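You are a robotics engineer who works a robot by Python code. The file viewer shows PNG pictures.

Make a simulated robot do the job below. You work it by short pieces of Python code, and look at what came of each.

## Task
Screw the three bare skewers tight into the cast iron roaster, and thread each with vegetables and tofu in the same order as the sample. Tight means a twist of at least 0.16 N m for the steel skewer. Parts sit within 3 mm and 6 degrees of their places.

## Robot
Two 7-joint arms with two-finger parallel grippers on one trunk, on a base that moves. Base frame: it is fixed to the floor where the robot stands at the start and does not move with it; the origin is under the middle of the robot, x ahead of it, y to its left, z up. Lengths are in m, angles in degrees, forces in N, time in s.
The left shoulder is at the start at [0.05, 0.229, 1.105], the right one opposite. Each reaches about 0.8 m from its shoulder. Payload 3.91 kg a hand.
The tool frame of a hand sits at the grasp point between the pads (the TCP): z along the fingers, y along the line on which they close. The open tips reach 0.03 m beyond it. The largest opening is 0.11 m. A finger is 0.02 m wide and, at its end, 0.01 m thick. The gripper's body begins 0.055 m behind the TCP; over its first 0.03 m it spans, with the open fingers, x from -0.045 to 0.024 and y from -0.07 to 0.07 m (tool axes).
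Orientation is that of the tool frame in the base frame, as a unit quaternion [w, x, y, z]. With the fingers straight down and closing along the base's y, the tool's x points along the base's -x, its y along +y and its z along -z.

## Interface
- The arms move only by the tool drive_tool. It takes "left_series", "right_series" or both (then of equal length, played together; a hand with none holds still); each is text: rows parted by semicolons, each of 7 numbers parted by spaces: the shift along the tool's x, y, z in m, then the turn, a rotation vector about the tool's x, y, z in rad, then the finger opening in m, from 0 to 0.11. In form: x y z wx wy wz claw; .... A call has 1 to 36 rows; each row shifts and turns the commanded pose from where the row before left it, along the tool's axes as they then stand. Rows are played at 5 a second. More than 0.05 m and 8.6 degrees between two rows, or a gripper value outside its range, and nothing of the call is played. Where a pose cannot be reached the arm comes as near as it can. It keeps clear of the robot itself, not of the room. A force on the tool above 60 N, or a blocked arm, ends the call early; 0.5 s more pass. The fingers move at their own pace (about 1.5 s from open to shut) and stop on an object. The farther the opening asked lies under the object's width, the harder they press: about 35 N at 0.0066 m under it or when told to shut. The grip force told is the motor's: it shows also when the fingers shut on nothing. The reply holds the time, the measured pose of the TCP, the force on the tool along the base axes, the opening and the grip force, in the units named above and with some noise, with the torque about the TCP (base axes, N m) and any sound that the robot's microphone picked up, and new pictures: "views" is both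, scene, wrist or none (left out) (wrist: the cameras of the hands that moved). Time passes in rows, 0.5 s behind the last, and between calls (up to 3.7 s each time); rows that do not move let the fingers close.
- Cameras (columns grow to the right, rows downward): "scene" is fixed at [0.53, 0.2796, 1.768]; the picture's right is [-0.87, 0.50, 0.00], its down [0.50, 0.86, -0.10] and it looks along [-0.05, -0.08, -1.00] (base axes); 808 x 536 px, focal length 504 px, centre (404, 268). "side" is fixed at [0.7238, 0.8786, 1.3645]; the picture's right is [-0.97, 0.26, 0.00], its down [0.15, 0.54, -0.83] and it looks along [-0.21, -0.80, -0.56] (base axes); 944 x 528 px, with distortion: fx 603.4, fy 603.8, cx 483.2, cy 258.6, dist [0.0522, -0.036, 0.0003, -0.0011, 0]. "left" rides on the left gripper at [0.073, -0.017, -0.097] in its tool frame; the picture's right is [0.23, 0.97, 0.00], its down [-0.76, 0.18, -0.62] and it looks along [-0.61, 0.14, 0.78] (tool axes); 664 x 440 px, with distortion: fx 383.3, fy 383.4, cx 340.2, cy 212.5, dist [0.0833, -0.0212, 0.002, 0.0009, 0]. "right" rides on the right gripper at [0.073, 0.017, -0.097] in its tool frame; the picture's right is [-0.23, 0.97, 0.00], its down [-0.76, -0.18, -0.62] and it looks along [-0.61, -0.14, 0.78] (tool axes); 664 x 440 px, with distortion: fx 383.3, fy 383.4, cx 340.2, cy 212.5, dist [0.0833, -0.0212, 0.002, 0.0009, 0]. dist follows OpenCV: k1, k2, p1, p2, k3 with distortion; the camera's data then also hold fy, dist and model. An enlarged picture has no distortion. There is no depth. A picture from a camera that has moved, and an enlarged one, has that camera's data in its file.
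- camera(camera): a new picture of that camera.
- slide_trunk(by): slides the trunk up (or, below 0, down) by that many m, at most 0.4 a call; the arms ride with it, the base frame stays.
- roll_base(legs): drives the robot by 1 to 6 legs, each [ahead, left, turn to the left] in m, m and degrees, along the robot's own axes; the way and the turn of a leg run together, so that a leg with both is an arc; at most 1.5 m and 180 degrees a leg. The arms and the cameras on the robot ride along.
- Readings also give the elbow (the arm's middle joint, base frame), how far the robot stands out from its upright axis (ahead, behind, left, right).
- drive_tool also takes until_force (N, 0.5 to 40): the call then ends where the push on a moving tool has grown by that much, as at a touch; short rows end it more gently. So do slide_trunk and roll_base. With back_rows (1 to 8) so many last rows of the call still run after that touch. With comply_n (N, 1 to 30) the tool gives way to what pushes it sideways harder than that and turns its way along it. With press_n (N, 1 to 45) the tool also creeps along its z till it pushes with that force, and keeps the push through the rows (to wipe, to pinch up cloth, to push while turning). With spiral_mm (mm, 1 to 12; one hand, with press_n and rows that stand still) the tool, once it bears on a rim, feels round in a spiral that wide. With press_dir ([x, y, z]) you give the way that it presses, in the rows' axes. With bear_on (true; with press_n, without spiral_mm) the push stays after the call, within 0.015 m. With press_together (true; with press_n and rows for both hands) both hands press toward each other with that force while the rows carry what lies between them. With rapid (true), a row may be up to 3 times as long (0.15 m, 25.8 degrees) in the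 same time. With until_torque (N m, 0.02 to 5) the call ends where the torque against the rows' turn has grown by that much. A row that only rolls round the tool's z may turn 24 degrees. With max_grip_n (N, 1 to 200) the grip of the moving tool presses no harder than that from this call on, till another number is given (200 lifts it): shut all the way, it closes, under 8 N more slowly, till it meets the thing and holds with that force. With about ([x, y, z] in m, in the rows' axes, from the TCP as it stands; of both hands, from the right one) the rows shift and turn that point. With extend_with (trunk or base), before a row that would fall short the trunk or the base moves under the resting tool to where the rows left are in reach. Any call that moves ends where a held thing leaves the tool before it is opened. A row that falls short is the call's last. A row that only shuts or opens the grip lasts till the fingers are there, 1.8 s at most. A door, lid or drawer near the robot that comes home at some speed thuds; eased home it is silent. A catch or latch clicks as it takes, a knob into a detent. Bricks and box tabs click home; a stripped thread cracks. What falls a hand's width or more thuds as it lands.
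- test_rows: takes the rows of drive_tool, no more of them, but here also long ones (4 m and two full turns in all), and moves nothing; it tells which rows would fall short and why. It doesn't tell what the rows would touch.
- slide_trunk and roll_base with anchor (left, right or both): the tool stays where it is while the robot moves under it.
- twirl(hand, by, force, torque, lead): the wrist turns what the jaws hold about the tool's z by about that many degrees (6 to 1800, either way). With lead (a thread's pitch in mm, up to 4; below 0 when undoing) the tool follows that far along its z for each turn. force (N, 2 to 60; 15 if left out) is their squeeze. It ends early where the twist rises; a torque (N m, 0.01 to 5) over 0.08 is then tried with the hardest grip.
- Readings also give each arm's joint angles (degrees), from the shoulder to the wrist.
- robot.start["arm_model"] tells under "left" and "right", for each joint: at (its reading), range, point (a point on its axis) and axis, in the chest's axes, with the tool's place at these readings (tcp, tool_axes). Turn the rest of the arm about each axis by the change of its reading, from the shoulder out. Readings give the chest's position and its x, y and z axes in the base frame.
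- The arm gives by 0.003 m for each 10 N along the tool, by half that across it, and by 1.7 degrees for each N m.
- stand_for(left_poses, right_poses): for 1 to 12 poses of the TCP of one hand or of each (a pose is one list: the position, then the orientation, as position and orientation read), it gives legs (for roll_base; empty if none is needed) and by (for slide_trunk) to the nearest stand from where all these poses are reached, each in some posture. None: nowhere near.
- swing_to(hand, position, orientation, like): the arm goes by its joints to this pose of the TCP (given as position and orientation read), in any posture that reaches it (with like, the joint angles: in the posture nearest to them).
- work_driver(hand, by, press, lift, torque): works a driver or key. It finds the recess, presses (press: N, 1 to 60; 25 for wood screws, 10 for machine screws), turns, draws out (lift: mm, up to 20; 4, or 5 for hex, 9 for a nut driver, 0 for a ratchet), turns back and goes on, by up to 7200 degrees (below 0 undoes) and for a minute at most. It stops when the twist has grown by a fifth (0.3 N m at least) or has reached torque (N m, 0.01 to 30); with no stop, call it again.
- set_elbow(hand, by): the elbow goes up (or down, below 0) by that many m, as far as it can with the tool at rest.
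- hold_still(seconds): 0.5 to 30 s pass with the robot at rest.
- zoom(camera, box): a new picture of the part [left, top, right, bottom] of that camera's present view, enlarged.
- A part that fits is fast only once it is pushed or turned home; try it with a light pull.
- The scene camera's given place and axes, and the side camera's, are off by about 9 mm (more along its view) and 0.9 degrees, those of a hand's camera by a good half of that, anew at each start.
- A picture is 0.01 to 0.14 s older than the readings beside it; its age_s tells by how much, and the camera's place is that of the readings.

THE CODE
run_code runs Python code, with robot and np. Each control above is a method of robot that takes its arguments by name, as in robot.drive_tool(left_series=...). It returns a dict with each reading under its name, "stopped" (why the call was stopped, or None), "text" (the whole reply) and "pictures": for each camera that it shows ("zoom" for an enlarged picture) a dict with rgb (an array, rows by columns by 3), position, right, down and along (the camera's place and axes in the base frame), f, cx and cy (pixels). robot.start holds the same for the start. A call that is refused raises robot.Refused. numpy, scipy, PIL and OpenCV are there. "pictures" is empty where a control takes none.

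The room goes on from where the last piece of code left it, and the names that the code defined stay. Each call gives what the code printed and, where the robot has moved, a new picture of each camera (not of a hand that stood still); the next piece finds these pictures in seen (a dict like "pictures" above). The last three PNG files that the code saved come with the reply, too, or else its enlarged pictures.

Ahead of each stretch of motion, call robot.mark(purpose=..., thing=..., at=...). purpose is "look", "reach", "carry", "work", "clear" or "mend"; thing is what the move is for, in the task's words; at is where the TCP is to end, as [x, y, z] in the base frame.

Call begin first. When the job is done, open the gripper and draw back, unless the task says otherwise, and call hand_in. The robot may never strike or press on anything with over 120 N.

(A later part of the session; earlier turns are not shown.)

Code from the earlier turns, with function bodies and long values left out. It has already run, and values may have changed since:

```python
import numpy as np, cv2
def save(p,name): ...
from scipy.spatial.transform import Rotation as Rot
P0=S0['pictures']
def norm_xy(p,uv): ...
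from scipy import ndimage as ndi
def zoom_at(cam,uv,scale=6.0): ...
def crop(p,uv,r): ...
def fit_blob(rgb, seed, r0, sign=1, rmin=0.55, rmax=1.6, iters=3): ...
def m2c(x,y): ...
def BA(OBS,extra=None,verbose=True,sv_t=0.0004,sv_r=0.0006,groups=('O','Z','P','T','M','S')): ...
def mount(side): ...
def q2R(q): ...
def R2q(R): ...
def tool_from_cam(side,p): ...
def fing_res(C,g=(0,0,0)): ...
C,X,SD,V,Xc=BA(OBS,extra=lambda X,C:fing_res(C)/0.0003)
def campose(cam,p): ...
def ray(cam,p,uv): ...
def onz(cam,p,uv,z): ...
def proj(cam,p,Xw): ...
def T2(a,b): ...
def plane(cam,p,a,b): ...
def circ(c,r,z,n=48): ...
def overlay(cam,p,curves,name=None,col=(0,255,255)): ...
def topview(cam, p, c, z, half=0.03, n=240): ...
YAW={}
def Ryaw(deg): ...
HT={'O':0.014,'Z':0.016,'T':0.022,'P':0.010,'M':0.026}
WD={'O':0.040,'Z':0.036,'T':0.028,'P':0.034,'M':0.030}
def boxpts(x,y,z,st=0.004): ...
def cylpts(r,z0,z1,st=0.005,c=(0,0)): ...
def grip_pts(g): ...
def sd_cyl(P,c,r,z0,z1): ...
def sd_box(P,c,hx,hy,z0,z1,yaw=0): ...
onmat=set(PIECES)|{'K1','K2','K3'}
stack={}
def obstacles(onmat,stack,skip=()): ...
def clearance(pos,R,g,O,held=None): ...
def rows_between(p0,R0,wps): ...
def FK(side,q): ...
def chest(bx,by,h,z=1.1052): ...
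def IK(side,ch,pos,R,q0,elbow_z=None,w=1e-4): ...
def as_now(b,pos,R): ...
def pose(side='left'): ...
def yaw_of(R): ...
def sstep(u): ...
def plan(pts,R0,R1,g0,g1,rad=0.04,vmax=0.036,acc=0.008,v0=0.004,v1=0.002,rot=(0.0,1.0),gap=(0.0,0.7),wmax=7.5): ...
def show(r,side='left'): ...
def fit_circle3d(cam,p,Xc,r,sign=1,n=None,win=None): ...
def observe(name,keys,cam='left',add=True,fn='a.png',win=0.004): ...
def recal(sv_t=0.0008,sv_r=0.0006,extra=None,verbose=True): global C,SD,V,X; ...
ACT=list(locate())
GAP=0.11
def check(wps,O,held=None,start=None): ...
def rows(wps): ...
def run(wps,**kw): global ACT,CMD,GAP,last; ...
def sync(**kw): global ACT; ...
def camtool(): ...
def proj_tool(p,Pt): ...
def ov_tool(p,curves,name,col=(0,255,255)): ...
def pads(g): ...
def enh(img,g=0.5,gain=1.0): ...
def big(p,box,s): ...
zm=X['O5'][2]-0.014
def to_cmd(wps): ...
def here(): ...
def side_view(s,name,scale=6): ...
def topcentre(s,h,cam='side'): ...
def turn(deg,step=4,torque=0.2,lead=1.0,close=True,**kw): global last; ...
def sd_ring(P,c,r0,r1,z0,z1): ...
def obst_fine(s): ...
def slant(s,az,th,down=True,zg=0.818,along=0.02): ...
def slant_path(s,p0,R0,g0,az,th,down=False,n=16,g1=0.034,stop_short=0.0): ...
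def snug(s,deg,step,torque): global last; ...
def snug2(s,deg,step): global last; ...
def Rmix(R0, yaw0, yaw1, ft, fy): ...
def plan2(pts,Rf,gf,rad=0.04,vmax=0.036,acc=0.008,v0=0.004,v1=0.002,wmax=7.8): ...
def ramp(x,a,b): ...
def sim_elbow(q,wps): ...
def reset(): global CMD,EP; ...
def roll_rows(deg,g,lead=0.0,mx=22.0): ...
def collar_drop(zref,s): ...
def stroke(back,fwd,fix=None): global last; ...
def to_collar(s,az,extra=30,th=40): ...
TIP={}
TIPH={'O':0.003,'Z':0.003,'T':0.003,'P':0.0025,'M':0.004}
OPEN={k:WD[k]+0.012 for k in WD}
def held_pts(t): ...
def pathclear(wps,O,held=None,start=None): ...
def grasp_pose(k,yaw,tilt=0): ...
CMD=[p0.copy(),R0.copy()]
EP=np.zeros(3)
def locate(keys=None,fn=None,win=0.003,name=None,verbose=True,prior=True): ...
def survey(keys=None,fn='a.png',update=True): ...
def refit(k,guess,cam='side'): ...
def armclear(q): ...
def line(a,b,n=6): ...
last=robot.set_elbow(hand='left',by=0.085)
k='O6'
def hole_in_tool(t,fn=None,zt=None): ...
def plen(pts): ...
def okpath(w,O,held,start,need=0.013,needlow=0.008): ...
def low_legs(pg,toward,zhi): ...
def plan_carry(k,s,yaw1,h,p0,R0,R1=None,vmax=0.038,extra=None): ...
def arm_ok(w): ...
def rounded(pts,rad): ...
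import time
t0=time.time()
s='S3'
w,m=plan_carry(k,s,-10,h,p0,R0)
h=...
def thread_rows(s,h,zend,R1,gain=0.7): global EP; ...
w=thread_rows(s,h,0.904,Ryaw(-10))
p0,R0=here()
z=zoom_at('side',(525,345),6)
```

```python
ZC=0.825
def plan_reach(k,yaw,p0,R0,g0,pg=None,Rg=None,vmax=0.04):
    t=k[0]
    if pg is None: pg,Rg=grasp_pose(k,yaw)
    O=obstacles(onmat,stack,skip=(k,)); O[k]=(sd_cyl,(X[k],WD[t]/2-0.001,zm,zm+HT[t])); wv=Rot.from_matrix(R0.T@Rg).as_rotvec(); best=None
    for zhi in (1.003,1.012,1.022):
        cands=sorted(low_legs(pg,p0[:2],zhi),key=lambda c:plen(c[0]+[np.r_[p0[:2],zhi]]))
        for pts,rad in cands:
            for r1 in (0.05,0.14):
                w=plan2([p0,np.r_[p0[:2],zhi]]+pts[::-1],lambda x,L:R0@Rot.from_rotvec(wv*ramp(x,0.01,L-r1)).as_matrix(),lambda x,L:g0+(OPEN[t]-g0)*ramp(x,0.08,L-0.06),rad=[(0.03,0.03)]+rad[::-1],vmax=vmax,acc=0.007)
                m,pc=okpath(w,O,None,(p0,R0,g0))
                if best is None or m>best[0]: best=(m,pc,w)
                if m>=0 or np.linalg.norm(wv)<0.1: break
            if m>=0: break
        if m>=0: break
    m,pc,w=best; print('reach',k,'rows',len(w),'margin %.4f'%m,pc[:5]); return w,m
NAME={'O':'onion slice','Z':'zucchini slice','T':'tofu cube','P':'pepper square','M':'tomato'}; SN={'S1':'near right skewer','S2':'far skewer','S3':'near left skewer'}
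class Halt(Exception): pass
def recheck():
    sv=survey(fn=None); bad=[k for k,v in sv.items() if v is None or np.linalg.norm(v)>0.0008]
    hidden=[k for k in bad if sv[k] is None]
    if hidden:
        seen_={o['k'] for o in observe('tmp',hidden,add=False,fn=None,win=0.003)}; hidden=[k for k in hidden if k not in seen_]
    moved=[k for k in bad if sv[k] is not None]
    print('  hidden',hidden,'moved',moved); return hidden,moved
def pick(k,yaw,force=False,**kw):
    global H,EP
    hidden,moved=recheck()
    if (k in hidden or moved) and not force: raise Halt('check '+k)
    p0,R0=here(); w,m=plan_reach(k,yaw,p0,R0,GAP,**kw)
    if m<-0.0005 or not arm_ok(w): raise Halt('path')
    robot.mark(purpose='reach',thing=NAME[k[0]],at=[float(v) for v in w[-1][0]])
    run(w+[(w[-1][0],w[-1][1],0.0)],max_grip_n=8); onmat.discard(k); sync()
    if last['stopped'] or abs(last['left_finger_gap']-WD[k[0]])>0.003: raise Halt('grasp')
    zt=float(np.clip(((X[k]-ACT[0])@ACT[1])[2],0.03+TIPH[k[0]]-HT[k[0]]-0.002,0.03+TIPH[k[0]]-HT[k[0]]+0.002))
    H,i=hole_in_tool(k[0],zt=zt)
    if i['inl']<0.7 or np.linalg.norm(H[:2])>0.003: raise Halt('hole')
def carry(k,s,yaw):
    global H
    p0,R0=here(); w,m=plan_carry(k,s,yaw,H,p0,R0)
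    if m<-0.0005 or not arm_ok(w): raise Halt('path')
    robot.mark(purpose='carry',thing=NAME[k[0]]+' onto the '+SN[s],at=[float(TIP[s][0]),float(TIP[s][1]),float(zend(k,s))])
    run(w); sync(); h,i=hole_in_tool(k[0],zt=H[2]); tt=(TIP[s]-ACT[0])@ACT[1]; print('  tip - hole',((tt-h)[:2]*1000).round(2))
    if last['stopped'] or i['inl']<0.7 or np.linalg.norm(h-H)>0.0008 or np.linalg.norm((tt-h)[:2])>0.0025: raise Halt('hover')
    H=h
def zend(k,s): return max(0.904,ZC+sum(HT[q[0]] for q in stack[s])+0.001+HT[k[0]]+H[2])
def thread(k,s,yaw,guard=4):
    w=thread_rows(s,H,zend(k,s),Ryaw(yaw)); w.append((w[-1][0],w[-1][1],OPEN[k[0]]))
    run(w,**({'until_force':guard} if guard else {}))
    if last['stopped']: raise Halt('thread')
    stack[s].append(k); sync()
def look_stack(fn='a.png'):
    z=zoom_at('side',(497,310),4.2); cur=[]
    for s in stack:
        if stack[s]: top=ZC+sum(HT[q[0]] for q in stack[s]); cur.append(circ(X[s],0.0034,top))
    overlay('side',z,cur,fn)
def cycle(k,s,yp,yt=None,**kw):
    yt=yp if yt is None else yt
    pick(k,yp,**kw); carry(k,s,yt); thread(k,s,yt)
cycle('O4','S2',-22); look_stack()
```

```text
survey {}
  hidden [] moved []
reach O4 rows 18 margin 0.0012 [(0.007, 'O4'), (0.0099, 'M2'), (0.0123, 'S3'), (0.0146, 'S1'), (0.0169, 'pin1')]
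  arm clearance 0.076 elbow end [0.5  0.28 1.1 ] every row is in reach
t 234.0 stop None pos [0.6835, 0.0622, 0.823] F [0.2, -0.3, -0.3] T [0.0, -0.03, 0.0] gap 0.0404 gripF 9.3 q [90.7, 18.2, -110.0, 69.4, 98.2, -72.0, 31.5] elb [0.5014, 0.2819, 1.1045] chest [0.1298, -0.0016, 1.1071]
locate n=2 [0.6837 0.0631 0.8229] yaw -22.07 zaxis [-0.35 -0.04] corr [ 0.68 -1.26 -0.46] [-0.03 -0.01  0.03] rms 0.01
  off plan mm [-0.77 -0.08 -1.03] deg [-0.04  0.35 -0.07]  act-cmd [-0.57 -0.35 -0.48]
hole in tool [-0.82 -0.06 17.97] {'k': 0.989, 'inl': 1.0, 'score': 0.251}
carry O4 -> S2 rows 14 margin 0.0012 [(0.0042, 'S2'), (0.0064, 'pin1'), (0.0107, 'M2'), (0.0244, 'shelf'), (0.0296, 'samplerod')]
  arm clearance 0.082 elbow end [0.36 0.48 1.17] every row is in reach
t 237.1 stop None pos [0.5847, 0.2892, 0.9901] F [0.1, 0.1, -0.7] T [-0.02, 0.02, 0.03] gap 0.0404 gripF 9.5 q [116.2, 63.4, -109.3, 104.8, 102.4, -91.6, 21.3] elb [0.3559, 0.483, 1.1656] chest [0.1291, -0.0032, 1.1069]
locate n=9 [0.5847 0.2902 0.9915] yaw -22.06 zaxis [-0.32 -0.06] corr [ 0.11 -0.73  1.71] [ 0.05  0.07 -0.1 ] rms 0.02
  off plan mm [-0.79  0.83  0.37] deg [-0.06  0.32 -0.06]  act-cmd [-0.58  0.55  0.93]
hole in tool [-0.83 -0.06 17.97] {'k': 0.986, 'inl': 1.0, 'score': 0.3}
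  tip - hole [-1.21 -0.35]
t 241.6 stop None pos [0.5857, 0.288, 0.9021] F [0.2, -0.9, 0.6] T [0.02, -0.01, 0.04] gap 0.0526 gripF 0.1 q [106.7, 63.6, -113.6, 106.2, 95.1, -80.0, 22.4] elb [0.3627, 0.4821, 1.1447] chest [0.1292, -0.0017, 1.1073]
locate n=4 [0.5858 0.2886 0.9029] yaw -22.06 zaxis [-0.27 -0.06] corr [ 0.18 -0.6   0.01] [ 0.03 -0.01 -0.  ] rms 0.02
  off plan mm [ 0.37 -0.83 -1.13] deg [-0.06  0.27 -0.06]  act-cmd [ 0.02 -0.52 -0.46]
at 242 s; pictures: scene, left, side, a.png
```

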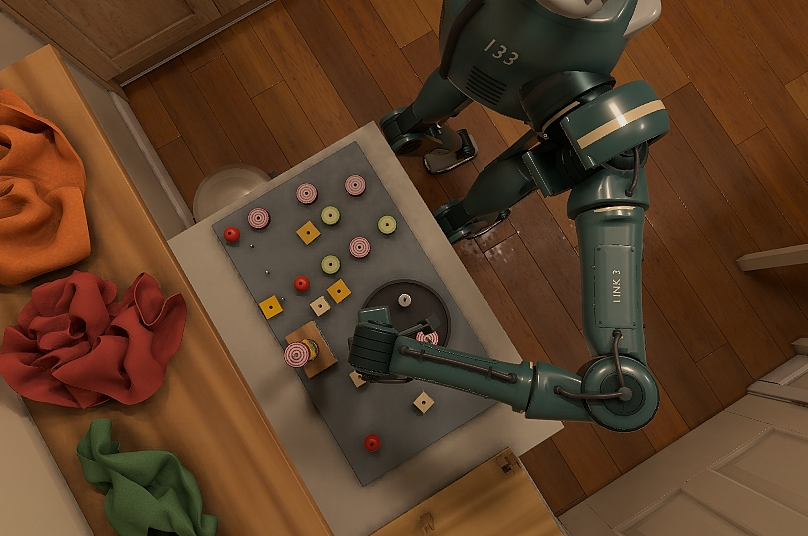

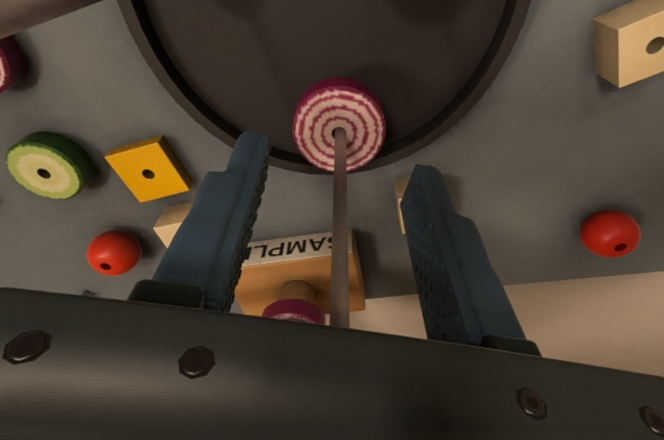

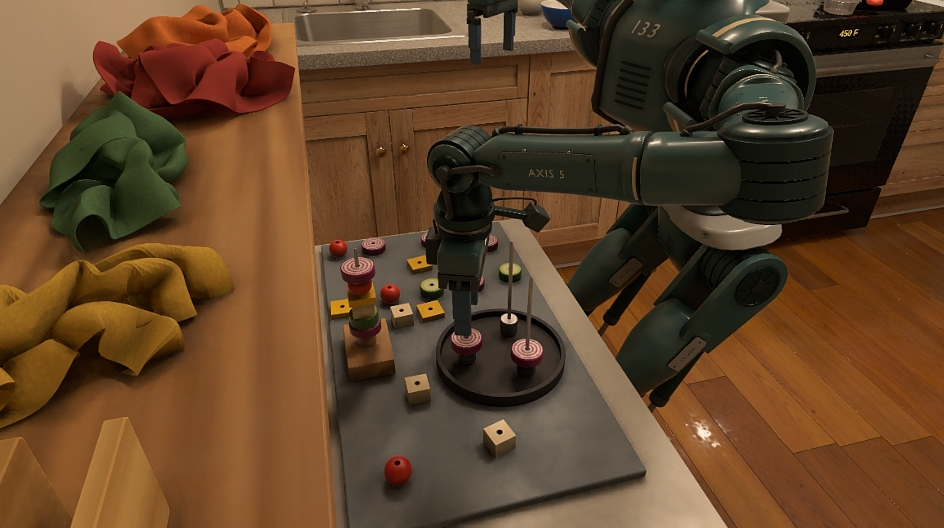

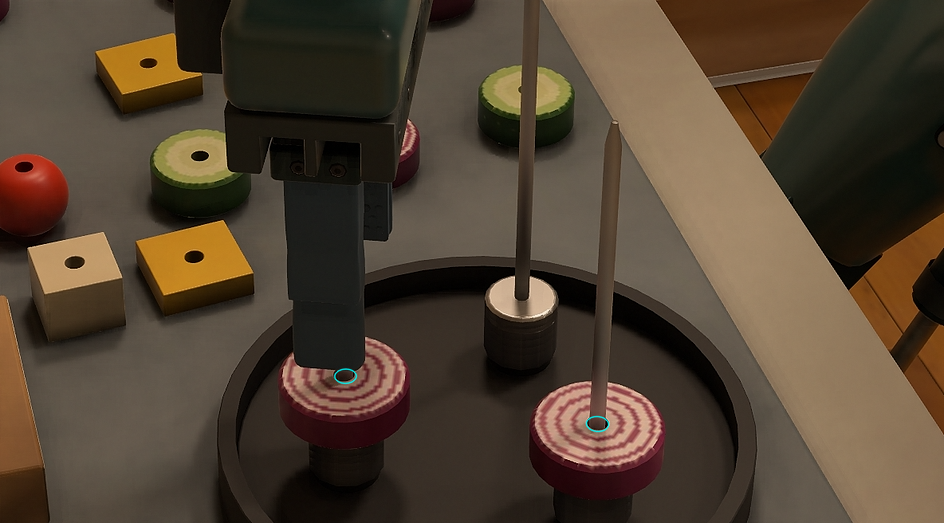

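```python
def thread(k,s,yaw,guard=4):
    global EP
    e0=EP.copy(); w=thread_rows(s,H,zend(k,s),Ryaw(yaw),gain=0.35); w.append((w[-1][0],w[-1][1],OPEN[k[0]]))
    run(w,**({'until_force':guard} if guard else {}))
    if last['stopped']: raise Halt('thread')
    stack[s].append(k); sync(); EP=0.5*e0+0.5*(ACT[0]-CMD[0])
EP=np.array([0,-0.0005,0.0])
cycle('O1','S1',-5); look_stack('a.png')
cycle('Z1','S1',-15); look_stack('b.png')
```

```text
survey {}
  hidden [] moved []
reach O1 rows 18 margin 0.0012 [(0.007, 'O1'), (0.0119, 'S2'), (0.0227, 'pin0'), (0.0271, 'S1'), (0.0275, 'shelf')]
  arm clearance 0.092 elbow end [0.5 0.2 1.1] every row is in reach
t 246.6 stop None pos [0.6731, -0.0324, 0.8233] F [-1.0, -0.5, -0.8] T [0.01, 0.01, -0.01] gap 0.0398 gripF 6.3 q [90.0, 3.0, -110.5, 58.6, 101.1, -72.7, 52.6] elb [0.5032, 0.1989, 1.0994] chest [0.1295, -0.0029, 1.1061]
locate n=0 [ 0.6734 -0.0323  0.8236] yaw -5.14 zaxis [-0.04  0.05] corr [-0.3  -0.11 -0.28] [-0.    0.01 -0.  ] rms 0.00
  off plan mm [-1.2   0.24 -0.36] deg [ 0.05  0.04 -0.14]  act-cmd [-1.2  -0.26 -0.36]
hole in tool [-1.2   0.02 18.66] {'k': 0.99, 'inl': 0.889, 'score': 0.209}
carry O1 -> S1 rows 16 margin 0.0012 [(0.0041, 'S1'), (0.0246, 'M1'), (0.0247, 'pin0'), (0.0288, 'shelf'), (0.0492, 'S3')]
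  arm clearance 0.097 elbow end [0.34 0.49 1.17] every row is in reach
t 250.2 stop None pos [0.5132, 0.2483, 0.9915] F [0.2, 0.7, 0.5] T [0.01, 0.01, 0.01] gap 0.0398 gripF 6.2 q [119.3, 67.0, -108.7, 122.5, 104.0, -91.3, 52.7] elb [0.3366, 0.4933, 1.1686] chest [0.1287, -0.0019, 1.1078]
locate n=8 [0.5134 0.249  0.9918] yaw -5.08 zaxis [-0.1   0.04] corr [ 0.38  0.48 -1.16] [-0.05  0.08  0.  ] rms 0.02
  off plan mm [-0.53 -0.6   0.71] deg [ 0.04  0.1  -0.08]  act-cmd [-0.53 -1.1   0.71]
hole in tool [-1.2   0.04 18.66] {'k': 0.989, 'inl': 1.0, 'score': 0.3}
  tip - hole [-0.54  0.6 ]
t 254.7 stop None pos [0.5135, 0.2494, 0.9034] F [0.6, 0.3, -0.4] T [-0.03, 0.01, 0.0] gap 0.0519 gripF 0.1 q [111.1, 67.1, -116.5, 124.3, 92.9, -79.9, 53.9] elb [0.3432, 0.4921, 1.1471] chest [0.1289, -0.0016, 1.106]
locate n=3 [0.5132 0.2495 0.9037] yaw -5.08 zaxis [-0.08  0.05] corr [ 1.29 -1.63 -0.17] [-0.02 -0.01 -0.06] rms 0.01
  off plan mm [-0.69 -0.08 -0.27] deg [ 0.05  0.08 -0.08]  act-cmd [-0.87 -0.78 -0.05]
survey {}
  hidden [] moved []
reach Z1 rows 16 margin 0.0012 [(0.007, 'Z1'), (0.0111, 'O2'), (0.0121, 'S1'), (0.0149, 'S3'), (0.018, 'P1')]
  arm clearance 0.087 elbow end [0.49 0.31 1.13] every row is in reach
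t 259.5 stop None pos [0.5522, 0.033, 0.8232] F [-0.2, -0.3, 0.0] T [0.0, -0.02, -0.03] gap 0.0373 gripF 9.0 q [96.7, 22.2, -114.8, 101.8, 92.0, -67.3, 66.4] elb [0.4943, 0.3004, 1.1317] chest [0.1289, -0.0016, 1.1057]
locate n=4 [0.5523 0.034  0.8238] yaw -15.30 zaxis [-0.14  0.26] corr [ 0.49  0.7  -0.26] [-0.    0.04 -0.  ] rms 0.02
  off plan mm [-0.53 -0.7  -0.09] deg [ 0.26  0.14 -0.29]  act-cmd [-0.97 -1.34 -0.12]
hole in tool [ 4.2   1.84 16.96] {'k': 1.061, 'inl': 0.208, 'score': 0.027}
Traceback (most recent call last):
  File "code76", line 10, in <module>
    cycle('Z1','S1',-15); look_stack('b.png')
    ~~~~~^^^^^^^^^^^^^^^
  File "code75", line 60, in cycle
    pick(k,yp,**kw); carry(k,s,yt); thread(k,s,yt)
    ~~~~^^^^^^^^^^^
  File "code75", line 38, in pick
    if i['inl']<0.7 or np.linalg.norm(H[:2])>0.003: raise Halt('hole')
                                                    ^^^^^^^^^^^^^^^^^^
Halt: hole
at 260 s; pictures: scene, left, side, a.png
```

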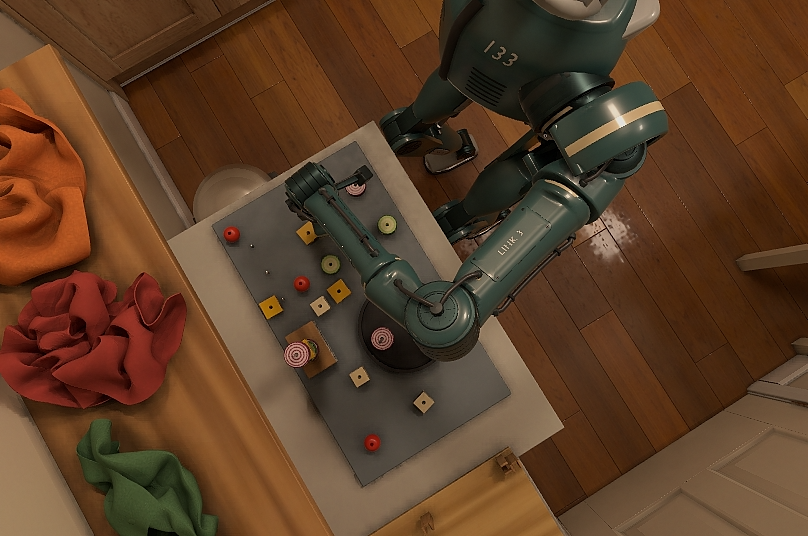

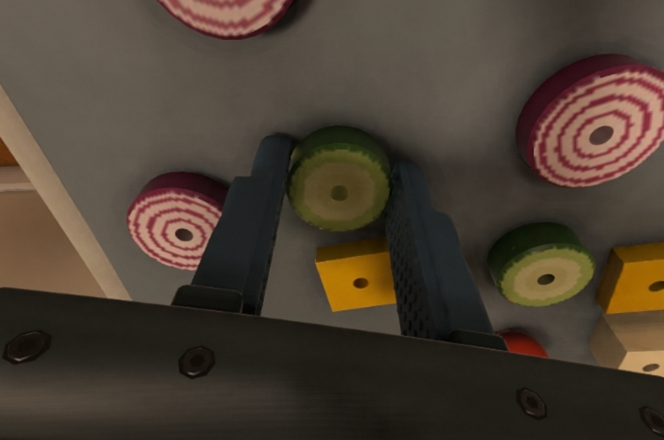

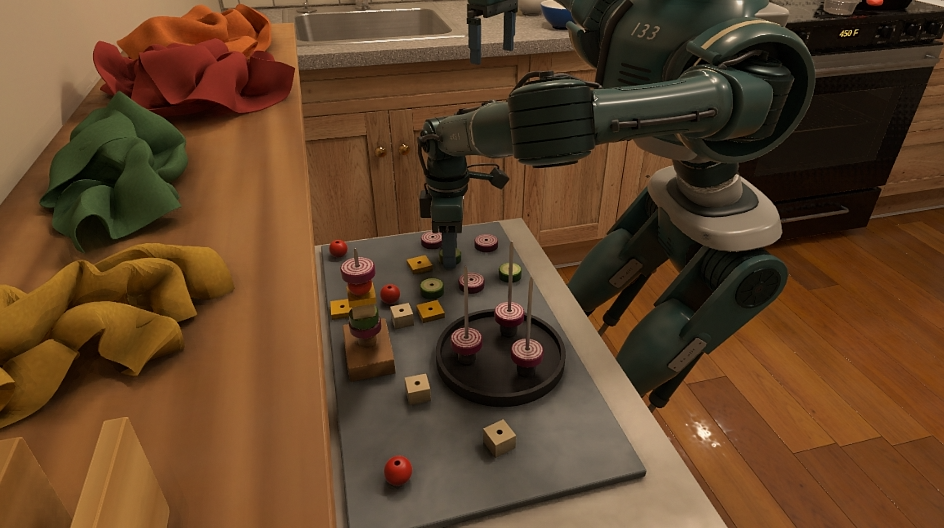

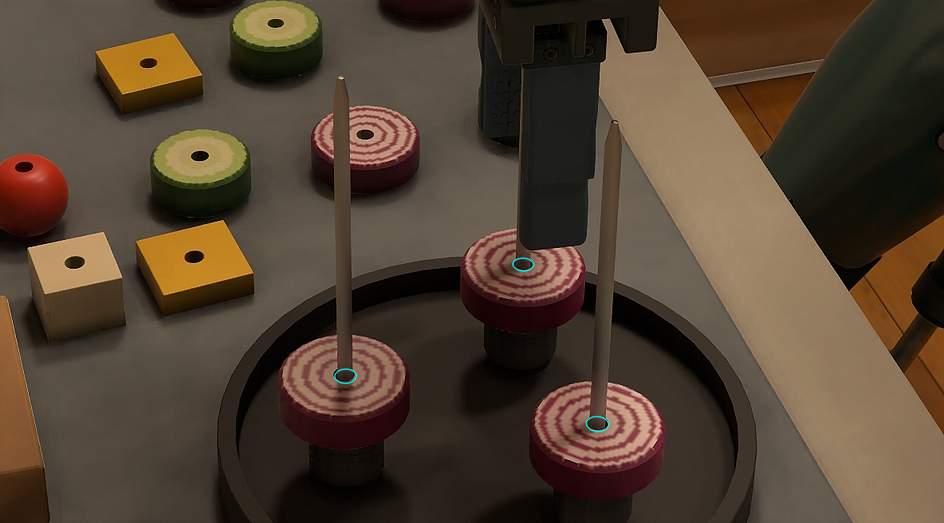

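```python
h,i=hole_in_tool('Z','a.png',zt=0.017)
z=zoom_at('left',(339,192),4); save(z,'b.png'); print(z['rgb'][220,332],z['rgb'][220,400],z['rgb'][160,332])
```

```text
hole in tool [ 4.08  2.15 17.  ] {'k': 1.073, 'inl': 0.208, 'score': 0.028}
[93 84 34] [72 60 27] [74 60 29]
at 260 s; pictures: a.png, b.png
```

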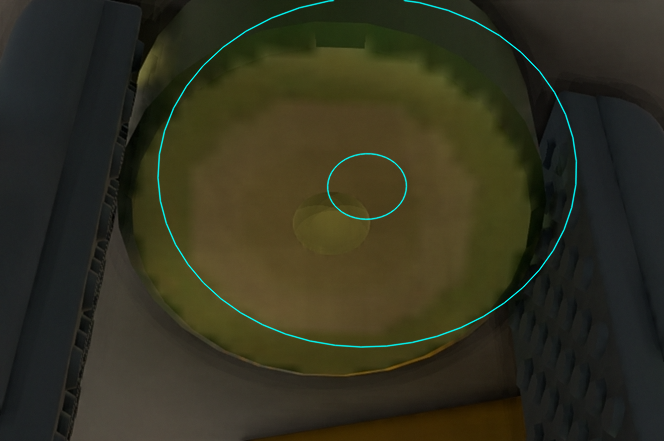

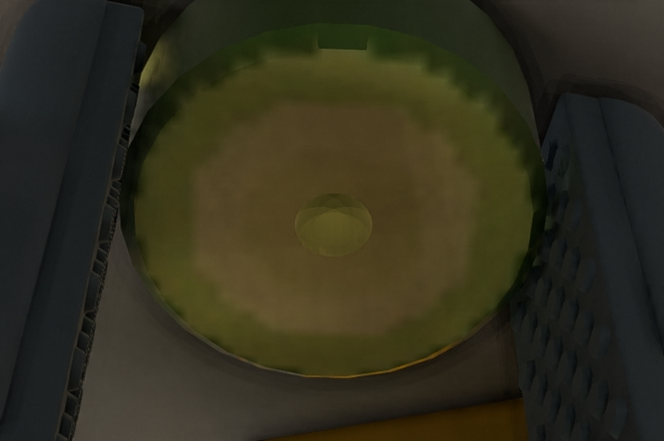

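```python
WD['Z']=0.0376; OPEN['Z']=0.049
def hole_in_tool(t,fn=None,zt=None):
    zt=0.03+TIPH[t]-HT[t] if zt is None else zt
    p=robot.camera(camera='left')['pictures']['left']; uv=proj_tool(p,[0,0,zt])[0]; z=zoom_at('left',uv,4.0)
    c,Rc=campose('left',z); tc,Rmc=camtool(); Rt=Rc@Rmc.T; pt=c-Rt@tc
    fits=[fit_circle3d('left',z,pt+Rt@[0,0,zt],0.0034,sg,n=-Rt[:,2],win=0.003) for sg in (1,-1)]
    q,i=max(fits,key=lambda f:f[1]['inl']*min(f[1]['score'],0.15)*(0.9<f[1]['k']<1.12))
    d=Rmc@np.r_[norm_xy(z,q)[0],1]; h=tc+d*(zt-tc[2])/d[2]
    if fn: ov_tool(z,[circ(h,0.0034,zt),circ(h,WD[t]/2,zt)],fn)
    print('hole in tool',(h*1000).round(2),{a:round(float(b),3) for a,b in i.items()}); return h,i
def pick(k,yaw,force=False,**kw):
    global H,EP
    hidden,moved=recheck()
    if (k in hidden or moved) and not force: raise Halt('check '+k)
    p0,R0=here(); w,m=plan_reach(k,yaw,p0,R0,GAP,**kw)
    if m<-0.0005 or not arm_ok(w): raise Halt('path')
    robot.mark(purpose='reach',thing=NAME[k[0]],at=[float(v) for v in w[-1][0]])
    run(w+[(w[-1][0],w[-1][1],0.0)],max_grip_n=8); onmat.discard(k); sync()
    if last['stopped'] or abs(last['left_finger_gap']-WD[k[0]])>0.003: raise Halt('grasp')
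    after_grasp(k)
def after_grasp(k):
    global H
    e=(X[k]-ACT[0])@ACT[1]; zt=float(np.clip(e[2],0.03+TIPH[k[0]]-HT[k[0]]-0.002,0.03+TIPH[k[0]]-HT[k[0]]+0.002))
    H,i=hole_in_tool(k[0],zt=zt)
    if i['inl']<0.7 or np.linalg.norm(H[:2])>0.003: H=np.array([e[0],0,zt]); print('  hole taken from the map',H)
after_grasp('Z1'); carry('Z1','S1',-15); thread('Z1','S1',-15); look_stack('a.png')
```

```text
hole in tool [-2.43  0.46 16.96] {'k': 1.002, 'inl': 0.486, 'score': 0.05}
  hole taken from the map [-0.00038677  0.          0.01696356]
carry Z1 -> S1 rows 14 margin 0.0012 [(0.0041, 'S1'), (0.0148, 'O2'), (0.018, 'P1'), (0.0338, 'O5'), (0.0344, 'O3')]
  arm clearance 0.093 elbow end [0.34 0.49 1.17] every row is in reach
t 262.6 stop None pos [0.5144, 0.2485, 0.9901] F [0.0, 0.0, -0.6] T [-0.01, -0.02, 0.01] gap 0.0373 gripF 9.6 q [119.9, 66.7, -109.6, 122.2, 104.1, -90.9, 42.5] elb [0.3387, 0.489, 1.1689] chest [0.1293, -0.0022, 1.1076]
locate n=7 [0.5149 0.2496 0.9922] yaw -14.86 zaxis [-0.19  0.01] corr [-0.05  0.3   1.45] [-0.02 -0.02 -0.03] rms 0.02
  off plan mm [ 0.17 -0.01  1.12] deg [0.01 0.19 0.14]  act-cmd [-0.26 -0.66  1.09]
hole in tool [-4.000e-01 -1.000e-02  1.696e+01] {'k': 0.989, 'inl': 1.0, 'score': 0.3}
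  tip - hole [0.06 0.  ]
t 267.0 stop None pos [0.514, 0.2488, 0.9027] F [-0.3, -0.2, -0.2] T [0.0, 0.0, 0.01] gap 0.0493 gripF 0.1 q [110.3, 67.0, -116.3, 124.0, 92.5, -79.7, 44.0] elb [0.3446, 0.4929, 1.1486] chest [0.1293, -0.0022, 1.1077]
locate n=5 [0.5143 0.2499 0.9033] yaw -14.83 zaxis [-0.18  0.06] corr [-0.05 -0.77 -0.75] [ 0.02  0.01 -0.08] rms 0.01
  off plan mm [-0.4   0.33 -0.69] deg [0.06 0.18 0.17]  act-cmd [-0.77 -0.31 -0.38]
at 267 s; pictures: scene, left, side, a.png
```

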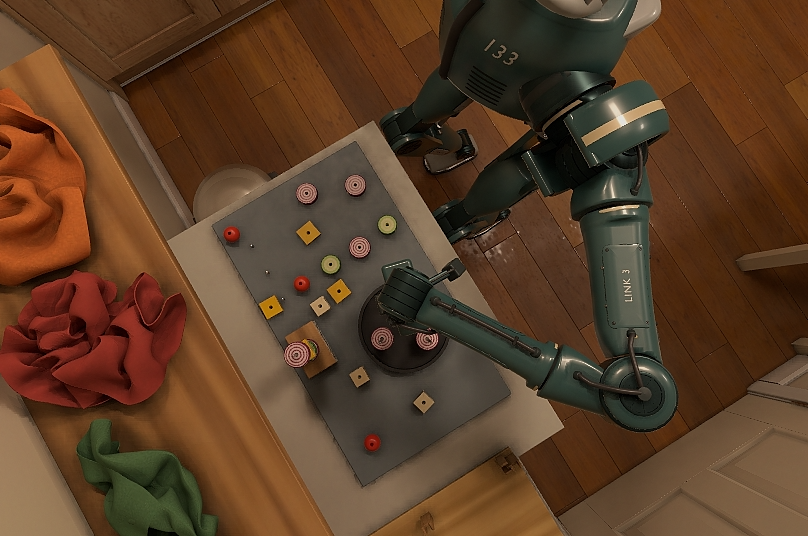

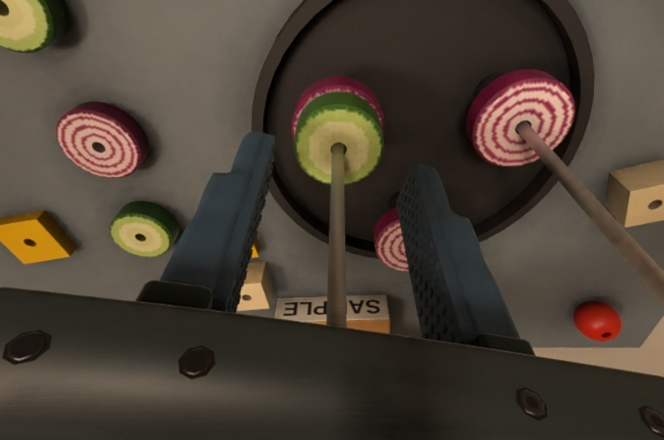

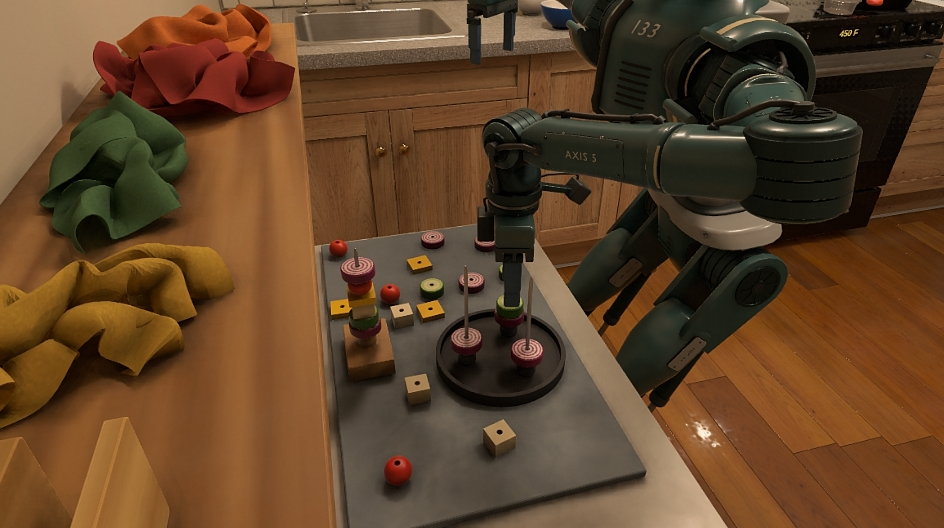

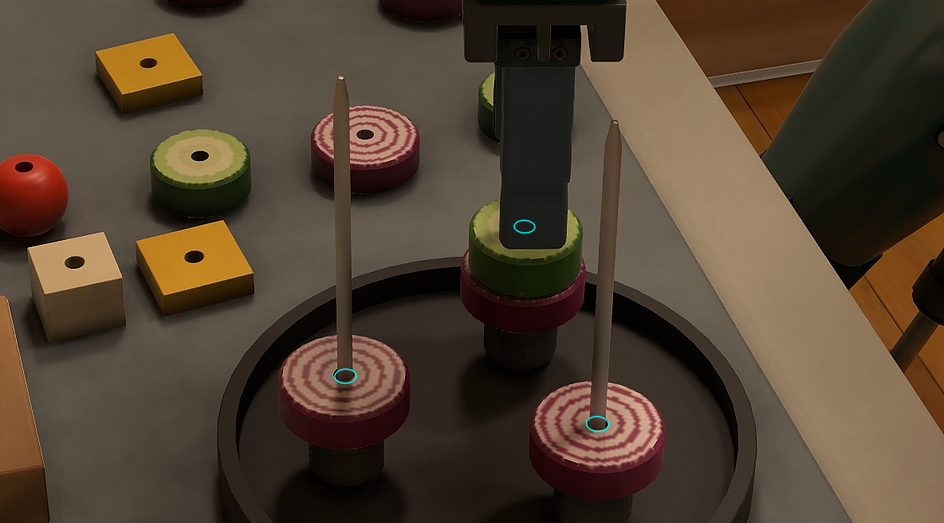

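```python
cycle('Z2','S3',-5,10); look_stack('a.png')
O=obstacles(onmat,stack,skip=('Z3',))
for y in (40,50,60,-60,-70): print(y,[(round(d,4),k) for d,k in clearance(*grasp_pose('Z3',y),OPEN['Z'],O)[:3]])
cycle('Z3','S2',50,20); look_stack('b.png')
```

```text
survey {}
  hidden [] moved []
reach Z2 rows 15 margin 0.0012 [(0.0067, 'Z2'), (0.0118, 'S1'), (0.0134, 'S3'), (0.0268, 'S1p'), (0.0347, 'S2')]
  arm clearance 0.076 elbow end [0.46 0.38 1.13] every row is in reach
t 271.5 stop None pos [0.4681, 0.1065, 0.8245] F [0.0, 0.6, -0.4] T [-0.02, 0.02, 0.02] gap 0.0367 gripF 7.3 q [98.3, 37.8, -119.2, 125.9, 81.3, -66.8, 87.1] elb [0.459, 0.3798, 1.1353] chest [0.1293, -0.0022, 1.1081]
locate n=2 [0.4686 0.1072 0.8238] yaw -5.01 zaxis [-0.31  0.01] corr [-0.14 -0.74 -1.16] [ 0.02  0.01 -0.03] rms 0.02
  off plan mm [ 0.3   0.39 -0.1 ] deg [ 0.01  0.31 -0.01]  act-cmd [-0.31 -0.08 -0.3 ]
hole in tool [ 0.02 -0.23 16.93] {'k': 1.028, 'inl': 0.389, 'score': 0.028}
  hole taken from the map [0.00016927 0.         0.01692615]
carry Z2 -> S3 rows 14 margin 0.0008 [(0.0041, 'S3'), (0.0138, 'S1'), (0.0299, 'O5'), (0.0499, 'O3'), (0.0548, 'S2')]
  arm clearance 0.082 elbow end [0.29 0.52 1.14] every row is in reach
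t 274.7 stop None pos [0.5168, 0.3307, 0.991] F [-1.1, 0.8, 0.1] T [0.01, -0.01, 0.03] gap 0.0367 gripF 7.1 q [120.9, 78.8, -109.7, 118.1, 100.2, -96.9, 52.4] elb [0.2845, 0.5171, 1.1431] chest [0.1279, -0.0025, 1.1087]
locate n=4 [0.5173 0.3308 0.9918] yaw 9.70 zaxis [-0.14  0.12] corr [-0.95 -0.11 -0.43] [-0.09 -0.02  0.  ] rms 0.02
  off plan mm [ 0.8  -0.04  0.69] deg [ 0.12  0.14 -0.3 ]  act-cmd [ 0.19 -0.52  0.48]
hole in tool [ 0.16 -0.05 16.93] {'k': 0.994, 'inl': 1.0, 'score': 0.3}
  tip - hole [0.71 0.12]
t 279.1 stop None pos [0.5173, 0.3315, 0.9055] F [-0.3, 0.7, 0.0] T [-0.01, 0.01, 0.01] gap 0.0485 gripF 0.0 q [109.7, 80.0, -114.3, 119.9, 90.5, -84.3, 53.0] elb [0.2837, 0.5181, 1.1261] chest [0.1279, -0.0025, 1.1087]
locate n=1 [0.5158 0.3315 0.9039] yaw 10.00 zaxis [-0.16  0.15] corr [-0.05 -1.23 -0.32] [-0.03  0.06 -0.04] rms 0.01
  off plan mm [-0.67  0.61 -0.14] deg [0.15 0.16 0.  ]  act-cmd [-1.    0.12 -0.13]
40 [(0.0095, 'P2'), (0.0199, 'O5'), (0.0244, 'P1')]
50 [(0.0138, 'P2'), (0.0147, 'O5'), (0.0224, 'M2')]
60 [(0.0107, 'O5'), (0.0171, 'M2'), (0.0184, 'P2')]
-60 [(0.0102, 'P2'), (0.0106, 'O5'), (0.0146, 'M2')]
-70 [(0.0086, 'O5'), (0.0126, 'M2'), (0.0154, 'P2')]
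survey {}
  hidden [] moved []
reach Z3 rows 16 margin 0.0012 [(0.0067, 'Z3'), (0.0119, 'S1'), (0.0123, 'S3'), (0.0138, 'P2'), (0.0147, 'O5')]
  arm clearance 0.065 elbow end [0.47 0.37 1.12] every row is in reach
t 283.8 stop None pos [0.6005, 0.116, 0.8235] F [-0.6, 0.2, 0.5] T [-0.01, 0.0, -0.02] gap 0.037 gripF 9.6 q [97.3, 33.2, -117.3, 97.8, 93.4, -66.3, 116.3] elb [0.4704, 0.3597, 1.1348] chest [0.1279, -0.0025, 1.109]
locate n=2 [0.6007 0.1161 0.8242] yaw 50.04 zaxis [-0.16  0.1 ] corr [ 1.   -1.29 -0.88] [-0.04 -0.   -0.05] rms 0.02
  off plan mm [ 0.23 -1.02  0.22] deg [0.1  0.16 0.04]  act-cmd [-0.58 -1.2   0.05]
hole in tool [-8.800e-01 -1.000e-02  1.727e+01] {'k': 0.987, 'inl': 1.0, 'score': 0.3}
carry Z3 -> S2 rows 13 margin 0.0012 [(0.0042, 'S2'), (0.0137, 'P2'), (0.0175, 'O5'), (0.0252, 'M2'), (0.0308, 'P1')]
  arm clearance 0.076 elbow end [0.35 0.48 1.17] every row is in reach
t 286.7 stop None pos [0.5865, 0.2886, 0.9917] F [0.0, 0.3, 0.3] T [0.02, 0.03, 0.0] gap 0.0369 gripF 8.5 q [117.1, 63.0, -110.6, 104.6, 102.7, -90.9, 63.4] elb [0.3547, 0.4799, 1.1728] chest [0.1295, -0.0018, 1.1075]
locate n=4 [0.5865 0.2883 0.9923] yaw 19.94 zaxis [-0.2 -0. ] corr [-0.66  0.04  1.5 ] [ 0.02  0.01 -0.01] rms 0.01
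  off plan mm [ 1.1  -0.47  1.14] deg [-0.01  0.2  -0.06]  act-cmd [ 0.3  -0.65  0.97]
hole in tool [-0.94 -0.   17.27] {'k': 0.987, 'inl': 1.0, 'score': 0.3}
  tip - hole [0.8  0.76]
t 291.1 stop None pos [0.5842, 0.2871, 0.9048] F [0.3, 0.8, 0.5] T [-0.01, -0.02, 0.01] gap 0.0488 gripF 0.0 q [107.4, 63.6, -114.6, 106.5, 95.1, -79.6, 64.7] elb [0.3636, 0.4809, 1.1482] chest [0.1293, -0.0027, 1.1092]
locate n=2 [0.5847 0.2883 0.9035] yaw 19.98 zaxis [-0.17  0.08] corr [ 1.3  -0.94 -0.65] [-0.03 -0.03 -0.02] rms 0.01
  off plan mm [-0.57 -0.42 -0.47] deg [ 0.08  0.17 -0.02]  act-cmd [-0.98 -0.77 -0.3 ]
at 291 s; pictures: scene, left, side, a.png, b.png
```

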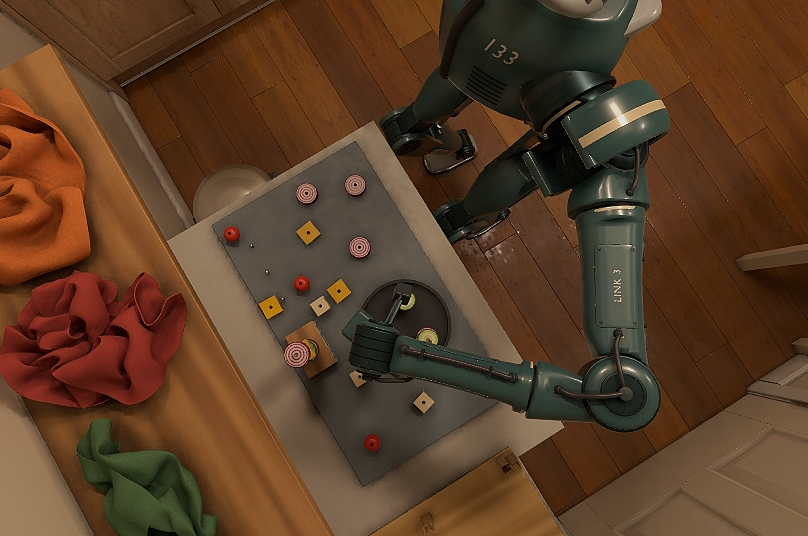

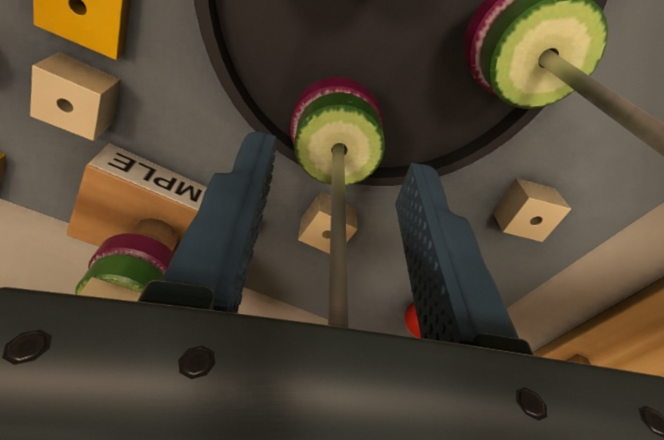

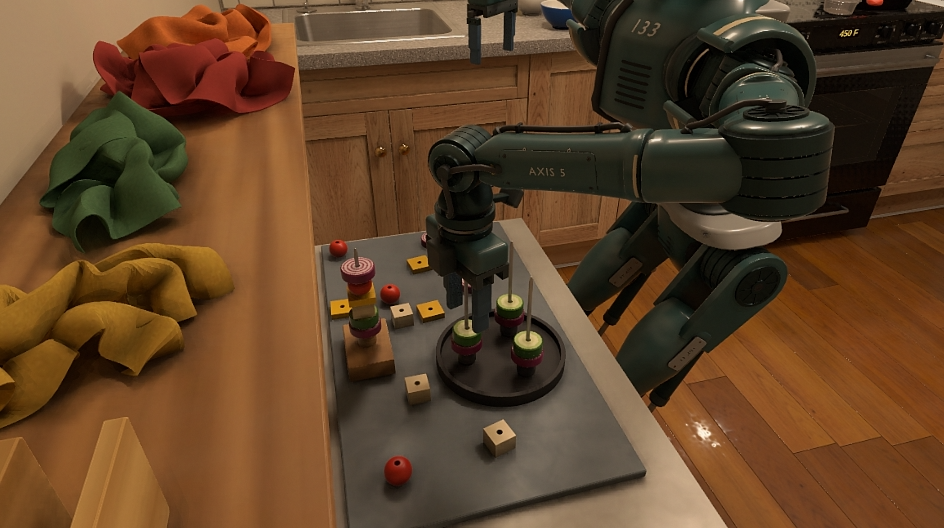

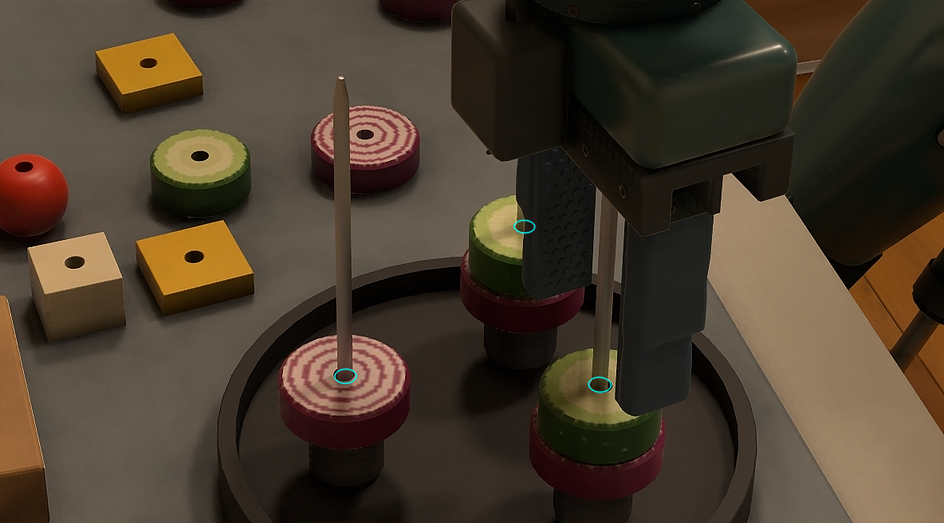

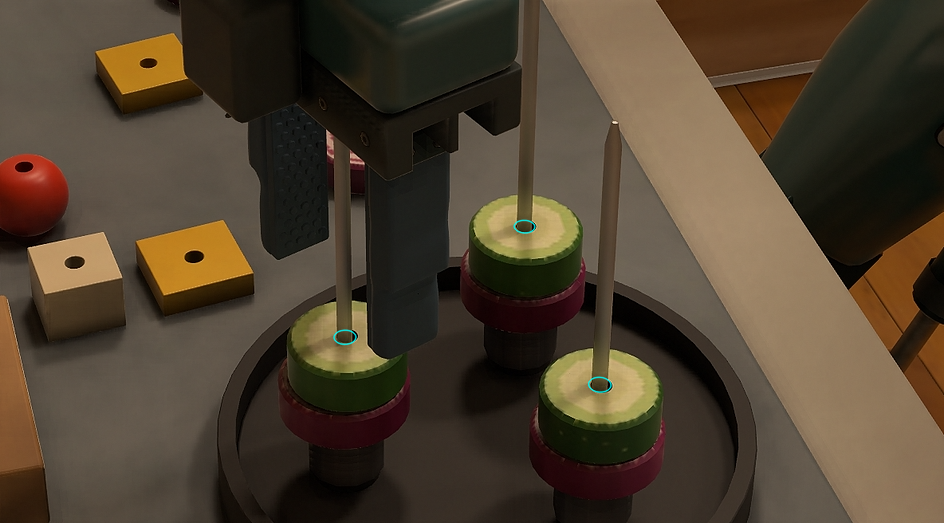

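```python
cycle('T1','S1',YAW['T1'],0); look_stack('a.png')
p=zoom_at('scene',proj('scene',P0['scene'],X['T3'])[0],6); im=topview('scene',p,X['T3'],X['T3'][2]); f=im.astype(float); ref=np.median(f[95:100,110:130].reshape(-1,3),0)
m=np.linalg.norm(f-ref,axis=2)<0.13*np.linalg.norm(ref); m=ndi.binary_opening(m,iterations=2); lab,_=ndi.label(m); m=ndi.binary_fill_holes(lab==lab[97,120]); ii,jj=np.nonzero(m)
print(cv2.minAreaRect((np.c_[-(ii-119.5),-(jj-119.5)]*60/239).astype(np.float32)),YAW['T3'])
cycle('T3','S3',YAW['T3'],0); look_stack('b.png')
```

```text
survey {}
  hidden [] moved []
reach T1 rows 15 margin 0.0012 [(0.007, 'T1'), (0.0092, 'M2'), (0.0115, 'sample'), (0.0118, 'S2'), (0.0161, 'P2')]
  arm clearance 0.057 elbow end [0.46 0.38 1.12] every row is in reach
t 295.6 stop None pos [0.6572, 0.1761, 0.8232] F [-0.2, 0.3, 0.7] T [0.02, -0.04, -0.01] gap 0.0278 gripF 9.8 q [94.8, 37.1, -114.8, 85.3, 96.2, -68.8, 54.3] elb [0.4601, 0.3775, 1.1208] chest [0.1283, -0.0021, 1.1079]
locate n=3 [0.6575 0.1762 0.8236] yaw 4.31 zaxis [-0.28  0.08] corr [-0.88  0.08  0.79] [-0.01 -0.01 -0.01] rms 0.01
  off plan mm [ 0.86 -0.04 -0.36] deg [0.08 0.28 0.23]  act-cmd [-0.03 -0.51 -0.59]
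hole in tool [ 0.78 -0.08 10.87] {'k': 1.07, 'inl': 0.819, 'score': 0.142}
carry T1 -> S1 rows 13 margin 0.0012 [(0.0041, 'S1'), (0.0115, 'sample'), (0.0124, 'P2'), (0.0143, 'block'), (0.017, 'M2')]
  arm clearance 0.060 elbow end [0.34 0.49 1.17] every row is in reach
t 298.6 stop None pos [0.5158, 0.2485, 0.9919] F [0.7, 0.4, -0.3] T [0.0, 0.0, 0.0] gap 0.0278 gripF 9.6 q [119.6, 66.5, -109.1, 122.0, 104.0, -91.1, 57.4] elb [0.3379, 0.4881, 1.1718] chest [0.1295, -0.0027, 1.107]
locate n=7 [0.5161 0.2486 0.9913] yaw -0.17 zaxis [0.02 0.04] corr [-1.09 -0.83 -1.  ] [-0.04  0.05 -0.06] rms 0.04
  off plan mm [ 0.26 -0.9   0.24] deg [ 0.04 -0.02 -0.17]  act-cmd [-0.63 -1.37  0.  ]
hole in tool [ 0.78 -0.1  10.87] {'k': 1.02, 'inl': 0.778, 'score': 0.299}
  tip - hole [0.28 0.9 ]
t 303.1 stop None pos [0.5161, 0.2494, 0.9039] F [0.6, -0.3, 0.0] T [0.0, 0.02, 0.01] gap 0.0397 gripF 0.1 q [109.0, 67.0, -115.2, 123.7, 91.9, -79.7, 58.6] elb [0.3457, 0.4926, 1.1425] chest [0.1287, -0.0029, 1.1101]
locate n=4 [0.5162 0.2499 0.9035] yaw -0.19 zaxis [-0.01  0.06] corr [ 0.06  0.03 -0.96] [ 0.02  0.03 -0.01] rms 0.01
  off plan mm [ 0.36  0.35 -0.46] deg [ 0.06  0.01 -0.19]  act-cmd [-0.44 -0.44 -0.62]
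((0.1798248291015625, 0.14289283752441406), (27.199552536010742, 27.660001754760742), 15.350137710571289) 15.516420104983204
survey {}
  hidden [] moved []
reach T3 rows 16 margin 0.0011 [(0.0048, 'S1p'), (0.007, 'T3'), (0.0096, 'S3'), (0.0118, 'S1'), (0.0268, 'S2')]
  arm clearance 0.093 elbow end [0.31 0.51 1.12] every row is in reach
t 307.7 stop None pos [0.5811, 0.428, 0.8248] F [-0.6, 1.2, 0.2] T [0.01, 0.01, 0.01] gap 0.0277 gripF 9.2 q [102.3, 74.6, -122.4, 92.8, 92.7, -69.6, 36.0] elb [0.3148, 0.5112, 1.1183] chest [0.1295, -0.0009, 1.1089]
locate n=0 [0.5818 0.4288 0.825 ] yaw 15.34 zaxis [-0.24 -0.17] corr [-0.66 -0.83 -0.16] [-0.01  0.01 -0.  ] rms 0.00
  off plan mm [-0.16  0.11  1.02] deg [-0.17  0.24 -0.18]  act-cmd [-0.83 -0.35  0.6 ]
hole in tool [-1.19  0.22 12.24] {'k': 1.038, 'inl': 0.778, 'score': 0.257}
carry T3 -> S3 rows 12 margin 0.0012 [(0.0041, 'S3'), (0.0328, 'roaster'), (0.0523, 'S2'), (0.0526, 'S3p'), (0.0531, 'S2p')]
  arm clearance 0.096 elbow end [0.28 0.52 1.14] every row is in reach
t 310.5 stop None pos [0.5146, 0.3299, 0.9919] F [0.3, -0.1, -0.8] T [-0.01, -0.01, 0.02] gap 0.0279 gripF 9.1 q [120.4, 79.2, -109.2, 118.7, 99.9, -96.9, 43.0] elb [0.2817, 0.5189, 1.1415] chest [0.1304, -0.0023, 1.1092]
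locate n=3 [0.515  0.3308 0.9912] yaw 0.01 zaxis [-0.02  0.23] corr [-1.16  0.05 -0.33] [0.08 0.06 0.01] rms 0.02
  off plan mm [-0.13  0.2   0.13] deg [0.23 0.02 0.01]  act-cmd [-0.8  -0.26 -0.3 ]
hole in tool [-1.21  0.17 12.24] {'k': 1.02, 'inl': 0.736, 'score': 0.296}
  tip - hole [-0.12 -0.31]
t 314.9 stop None pos [0.5148, 0.3306, 0.9045] F [0.4, 0.3, 0.6] T [-0.01, 0.0, 0.0] gap 0.04 gripF 0.2 q [109.2, 80.2, -113.9, 120.3, 90.1, -84.3, 43.3] elb [0.2848, 0.519, 1.1243] chest [0.1304, -0.0024, 1.1092]
locate n=1 [0.5152 0.3305 0.904 ] yaw 0.02 zaxis [-0.   0.2] corr [-0.47 -0.88  0.32] [-0.02  0.01 -0.03] rms 0.01
  off plan mm [-0.   -0.12 -0.03] deg [0.2  0.   0.02]  act-cmd [-0.71 -0.51 -0.41]
at 315 s; pictures: scene, left, side, a.png, b.png
```

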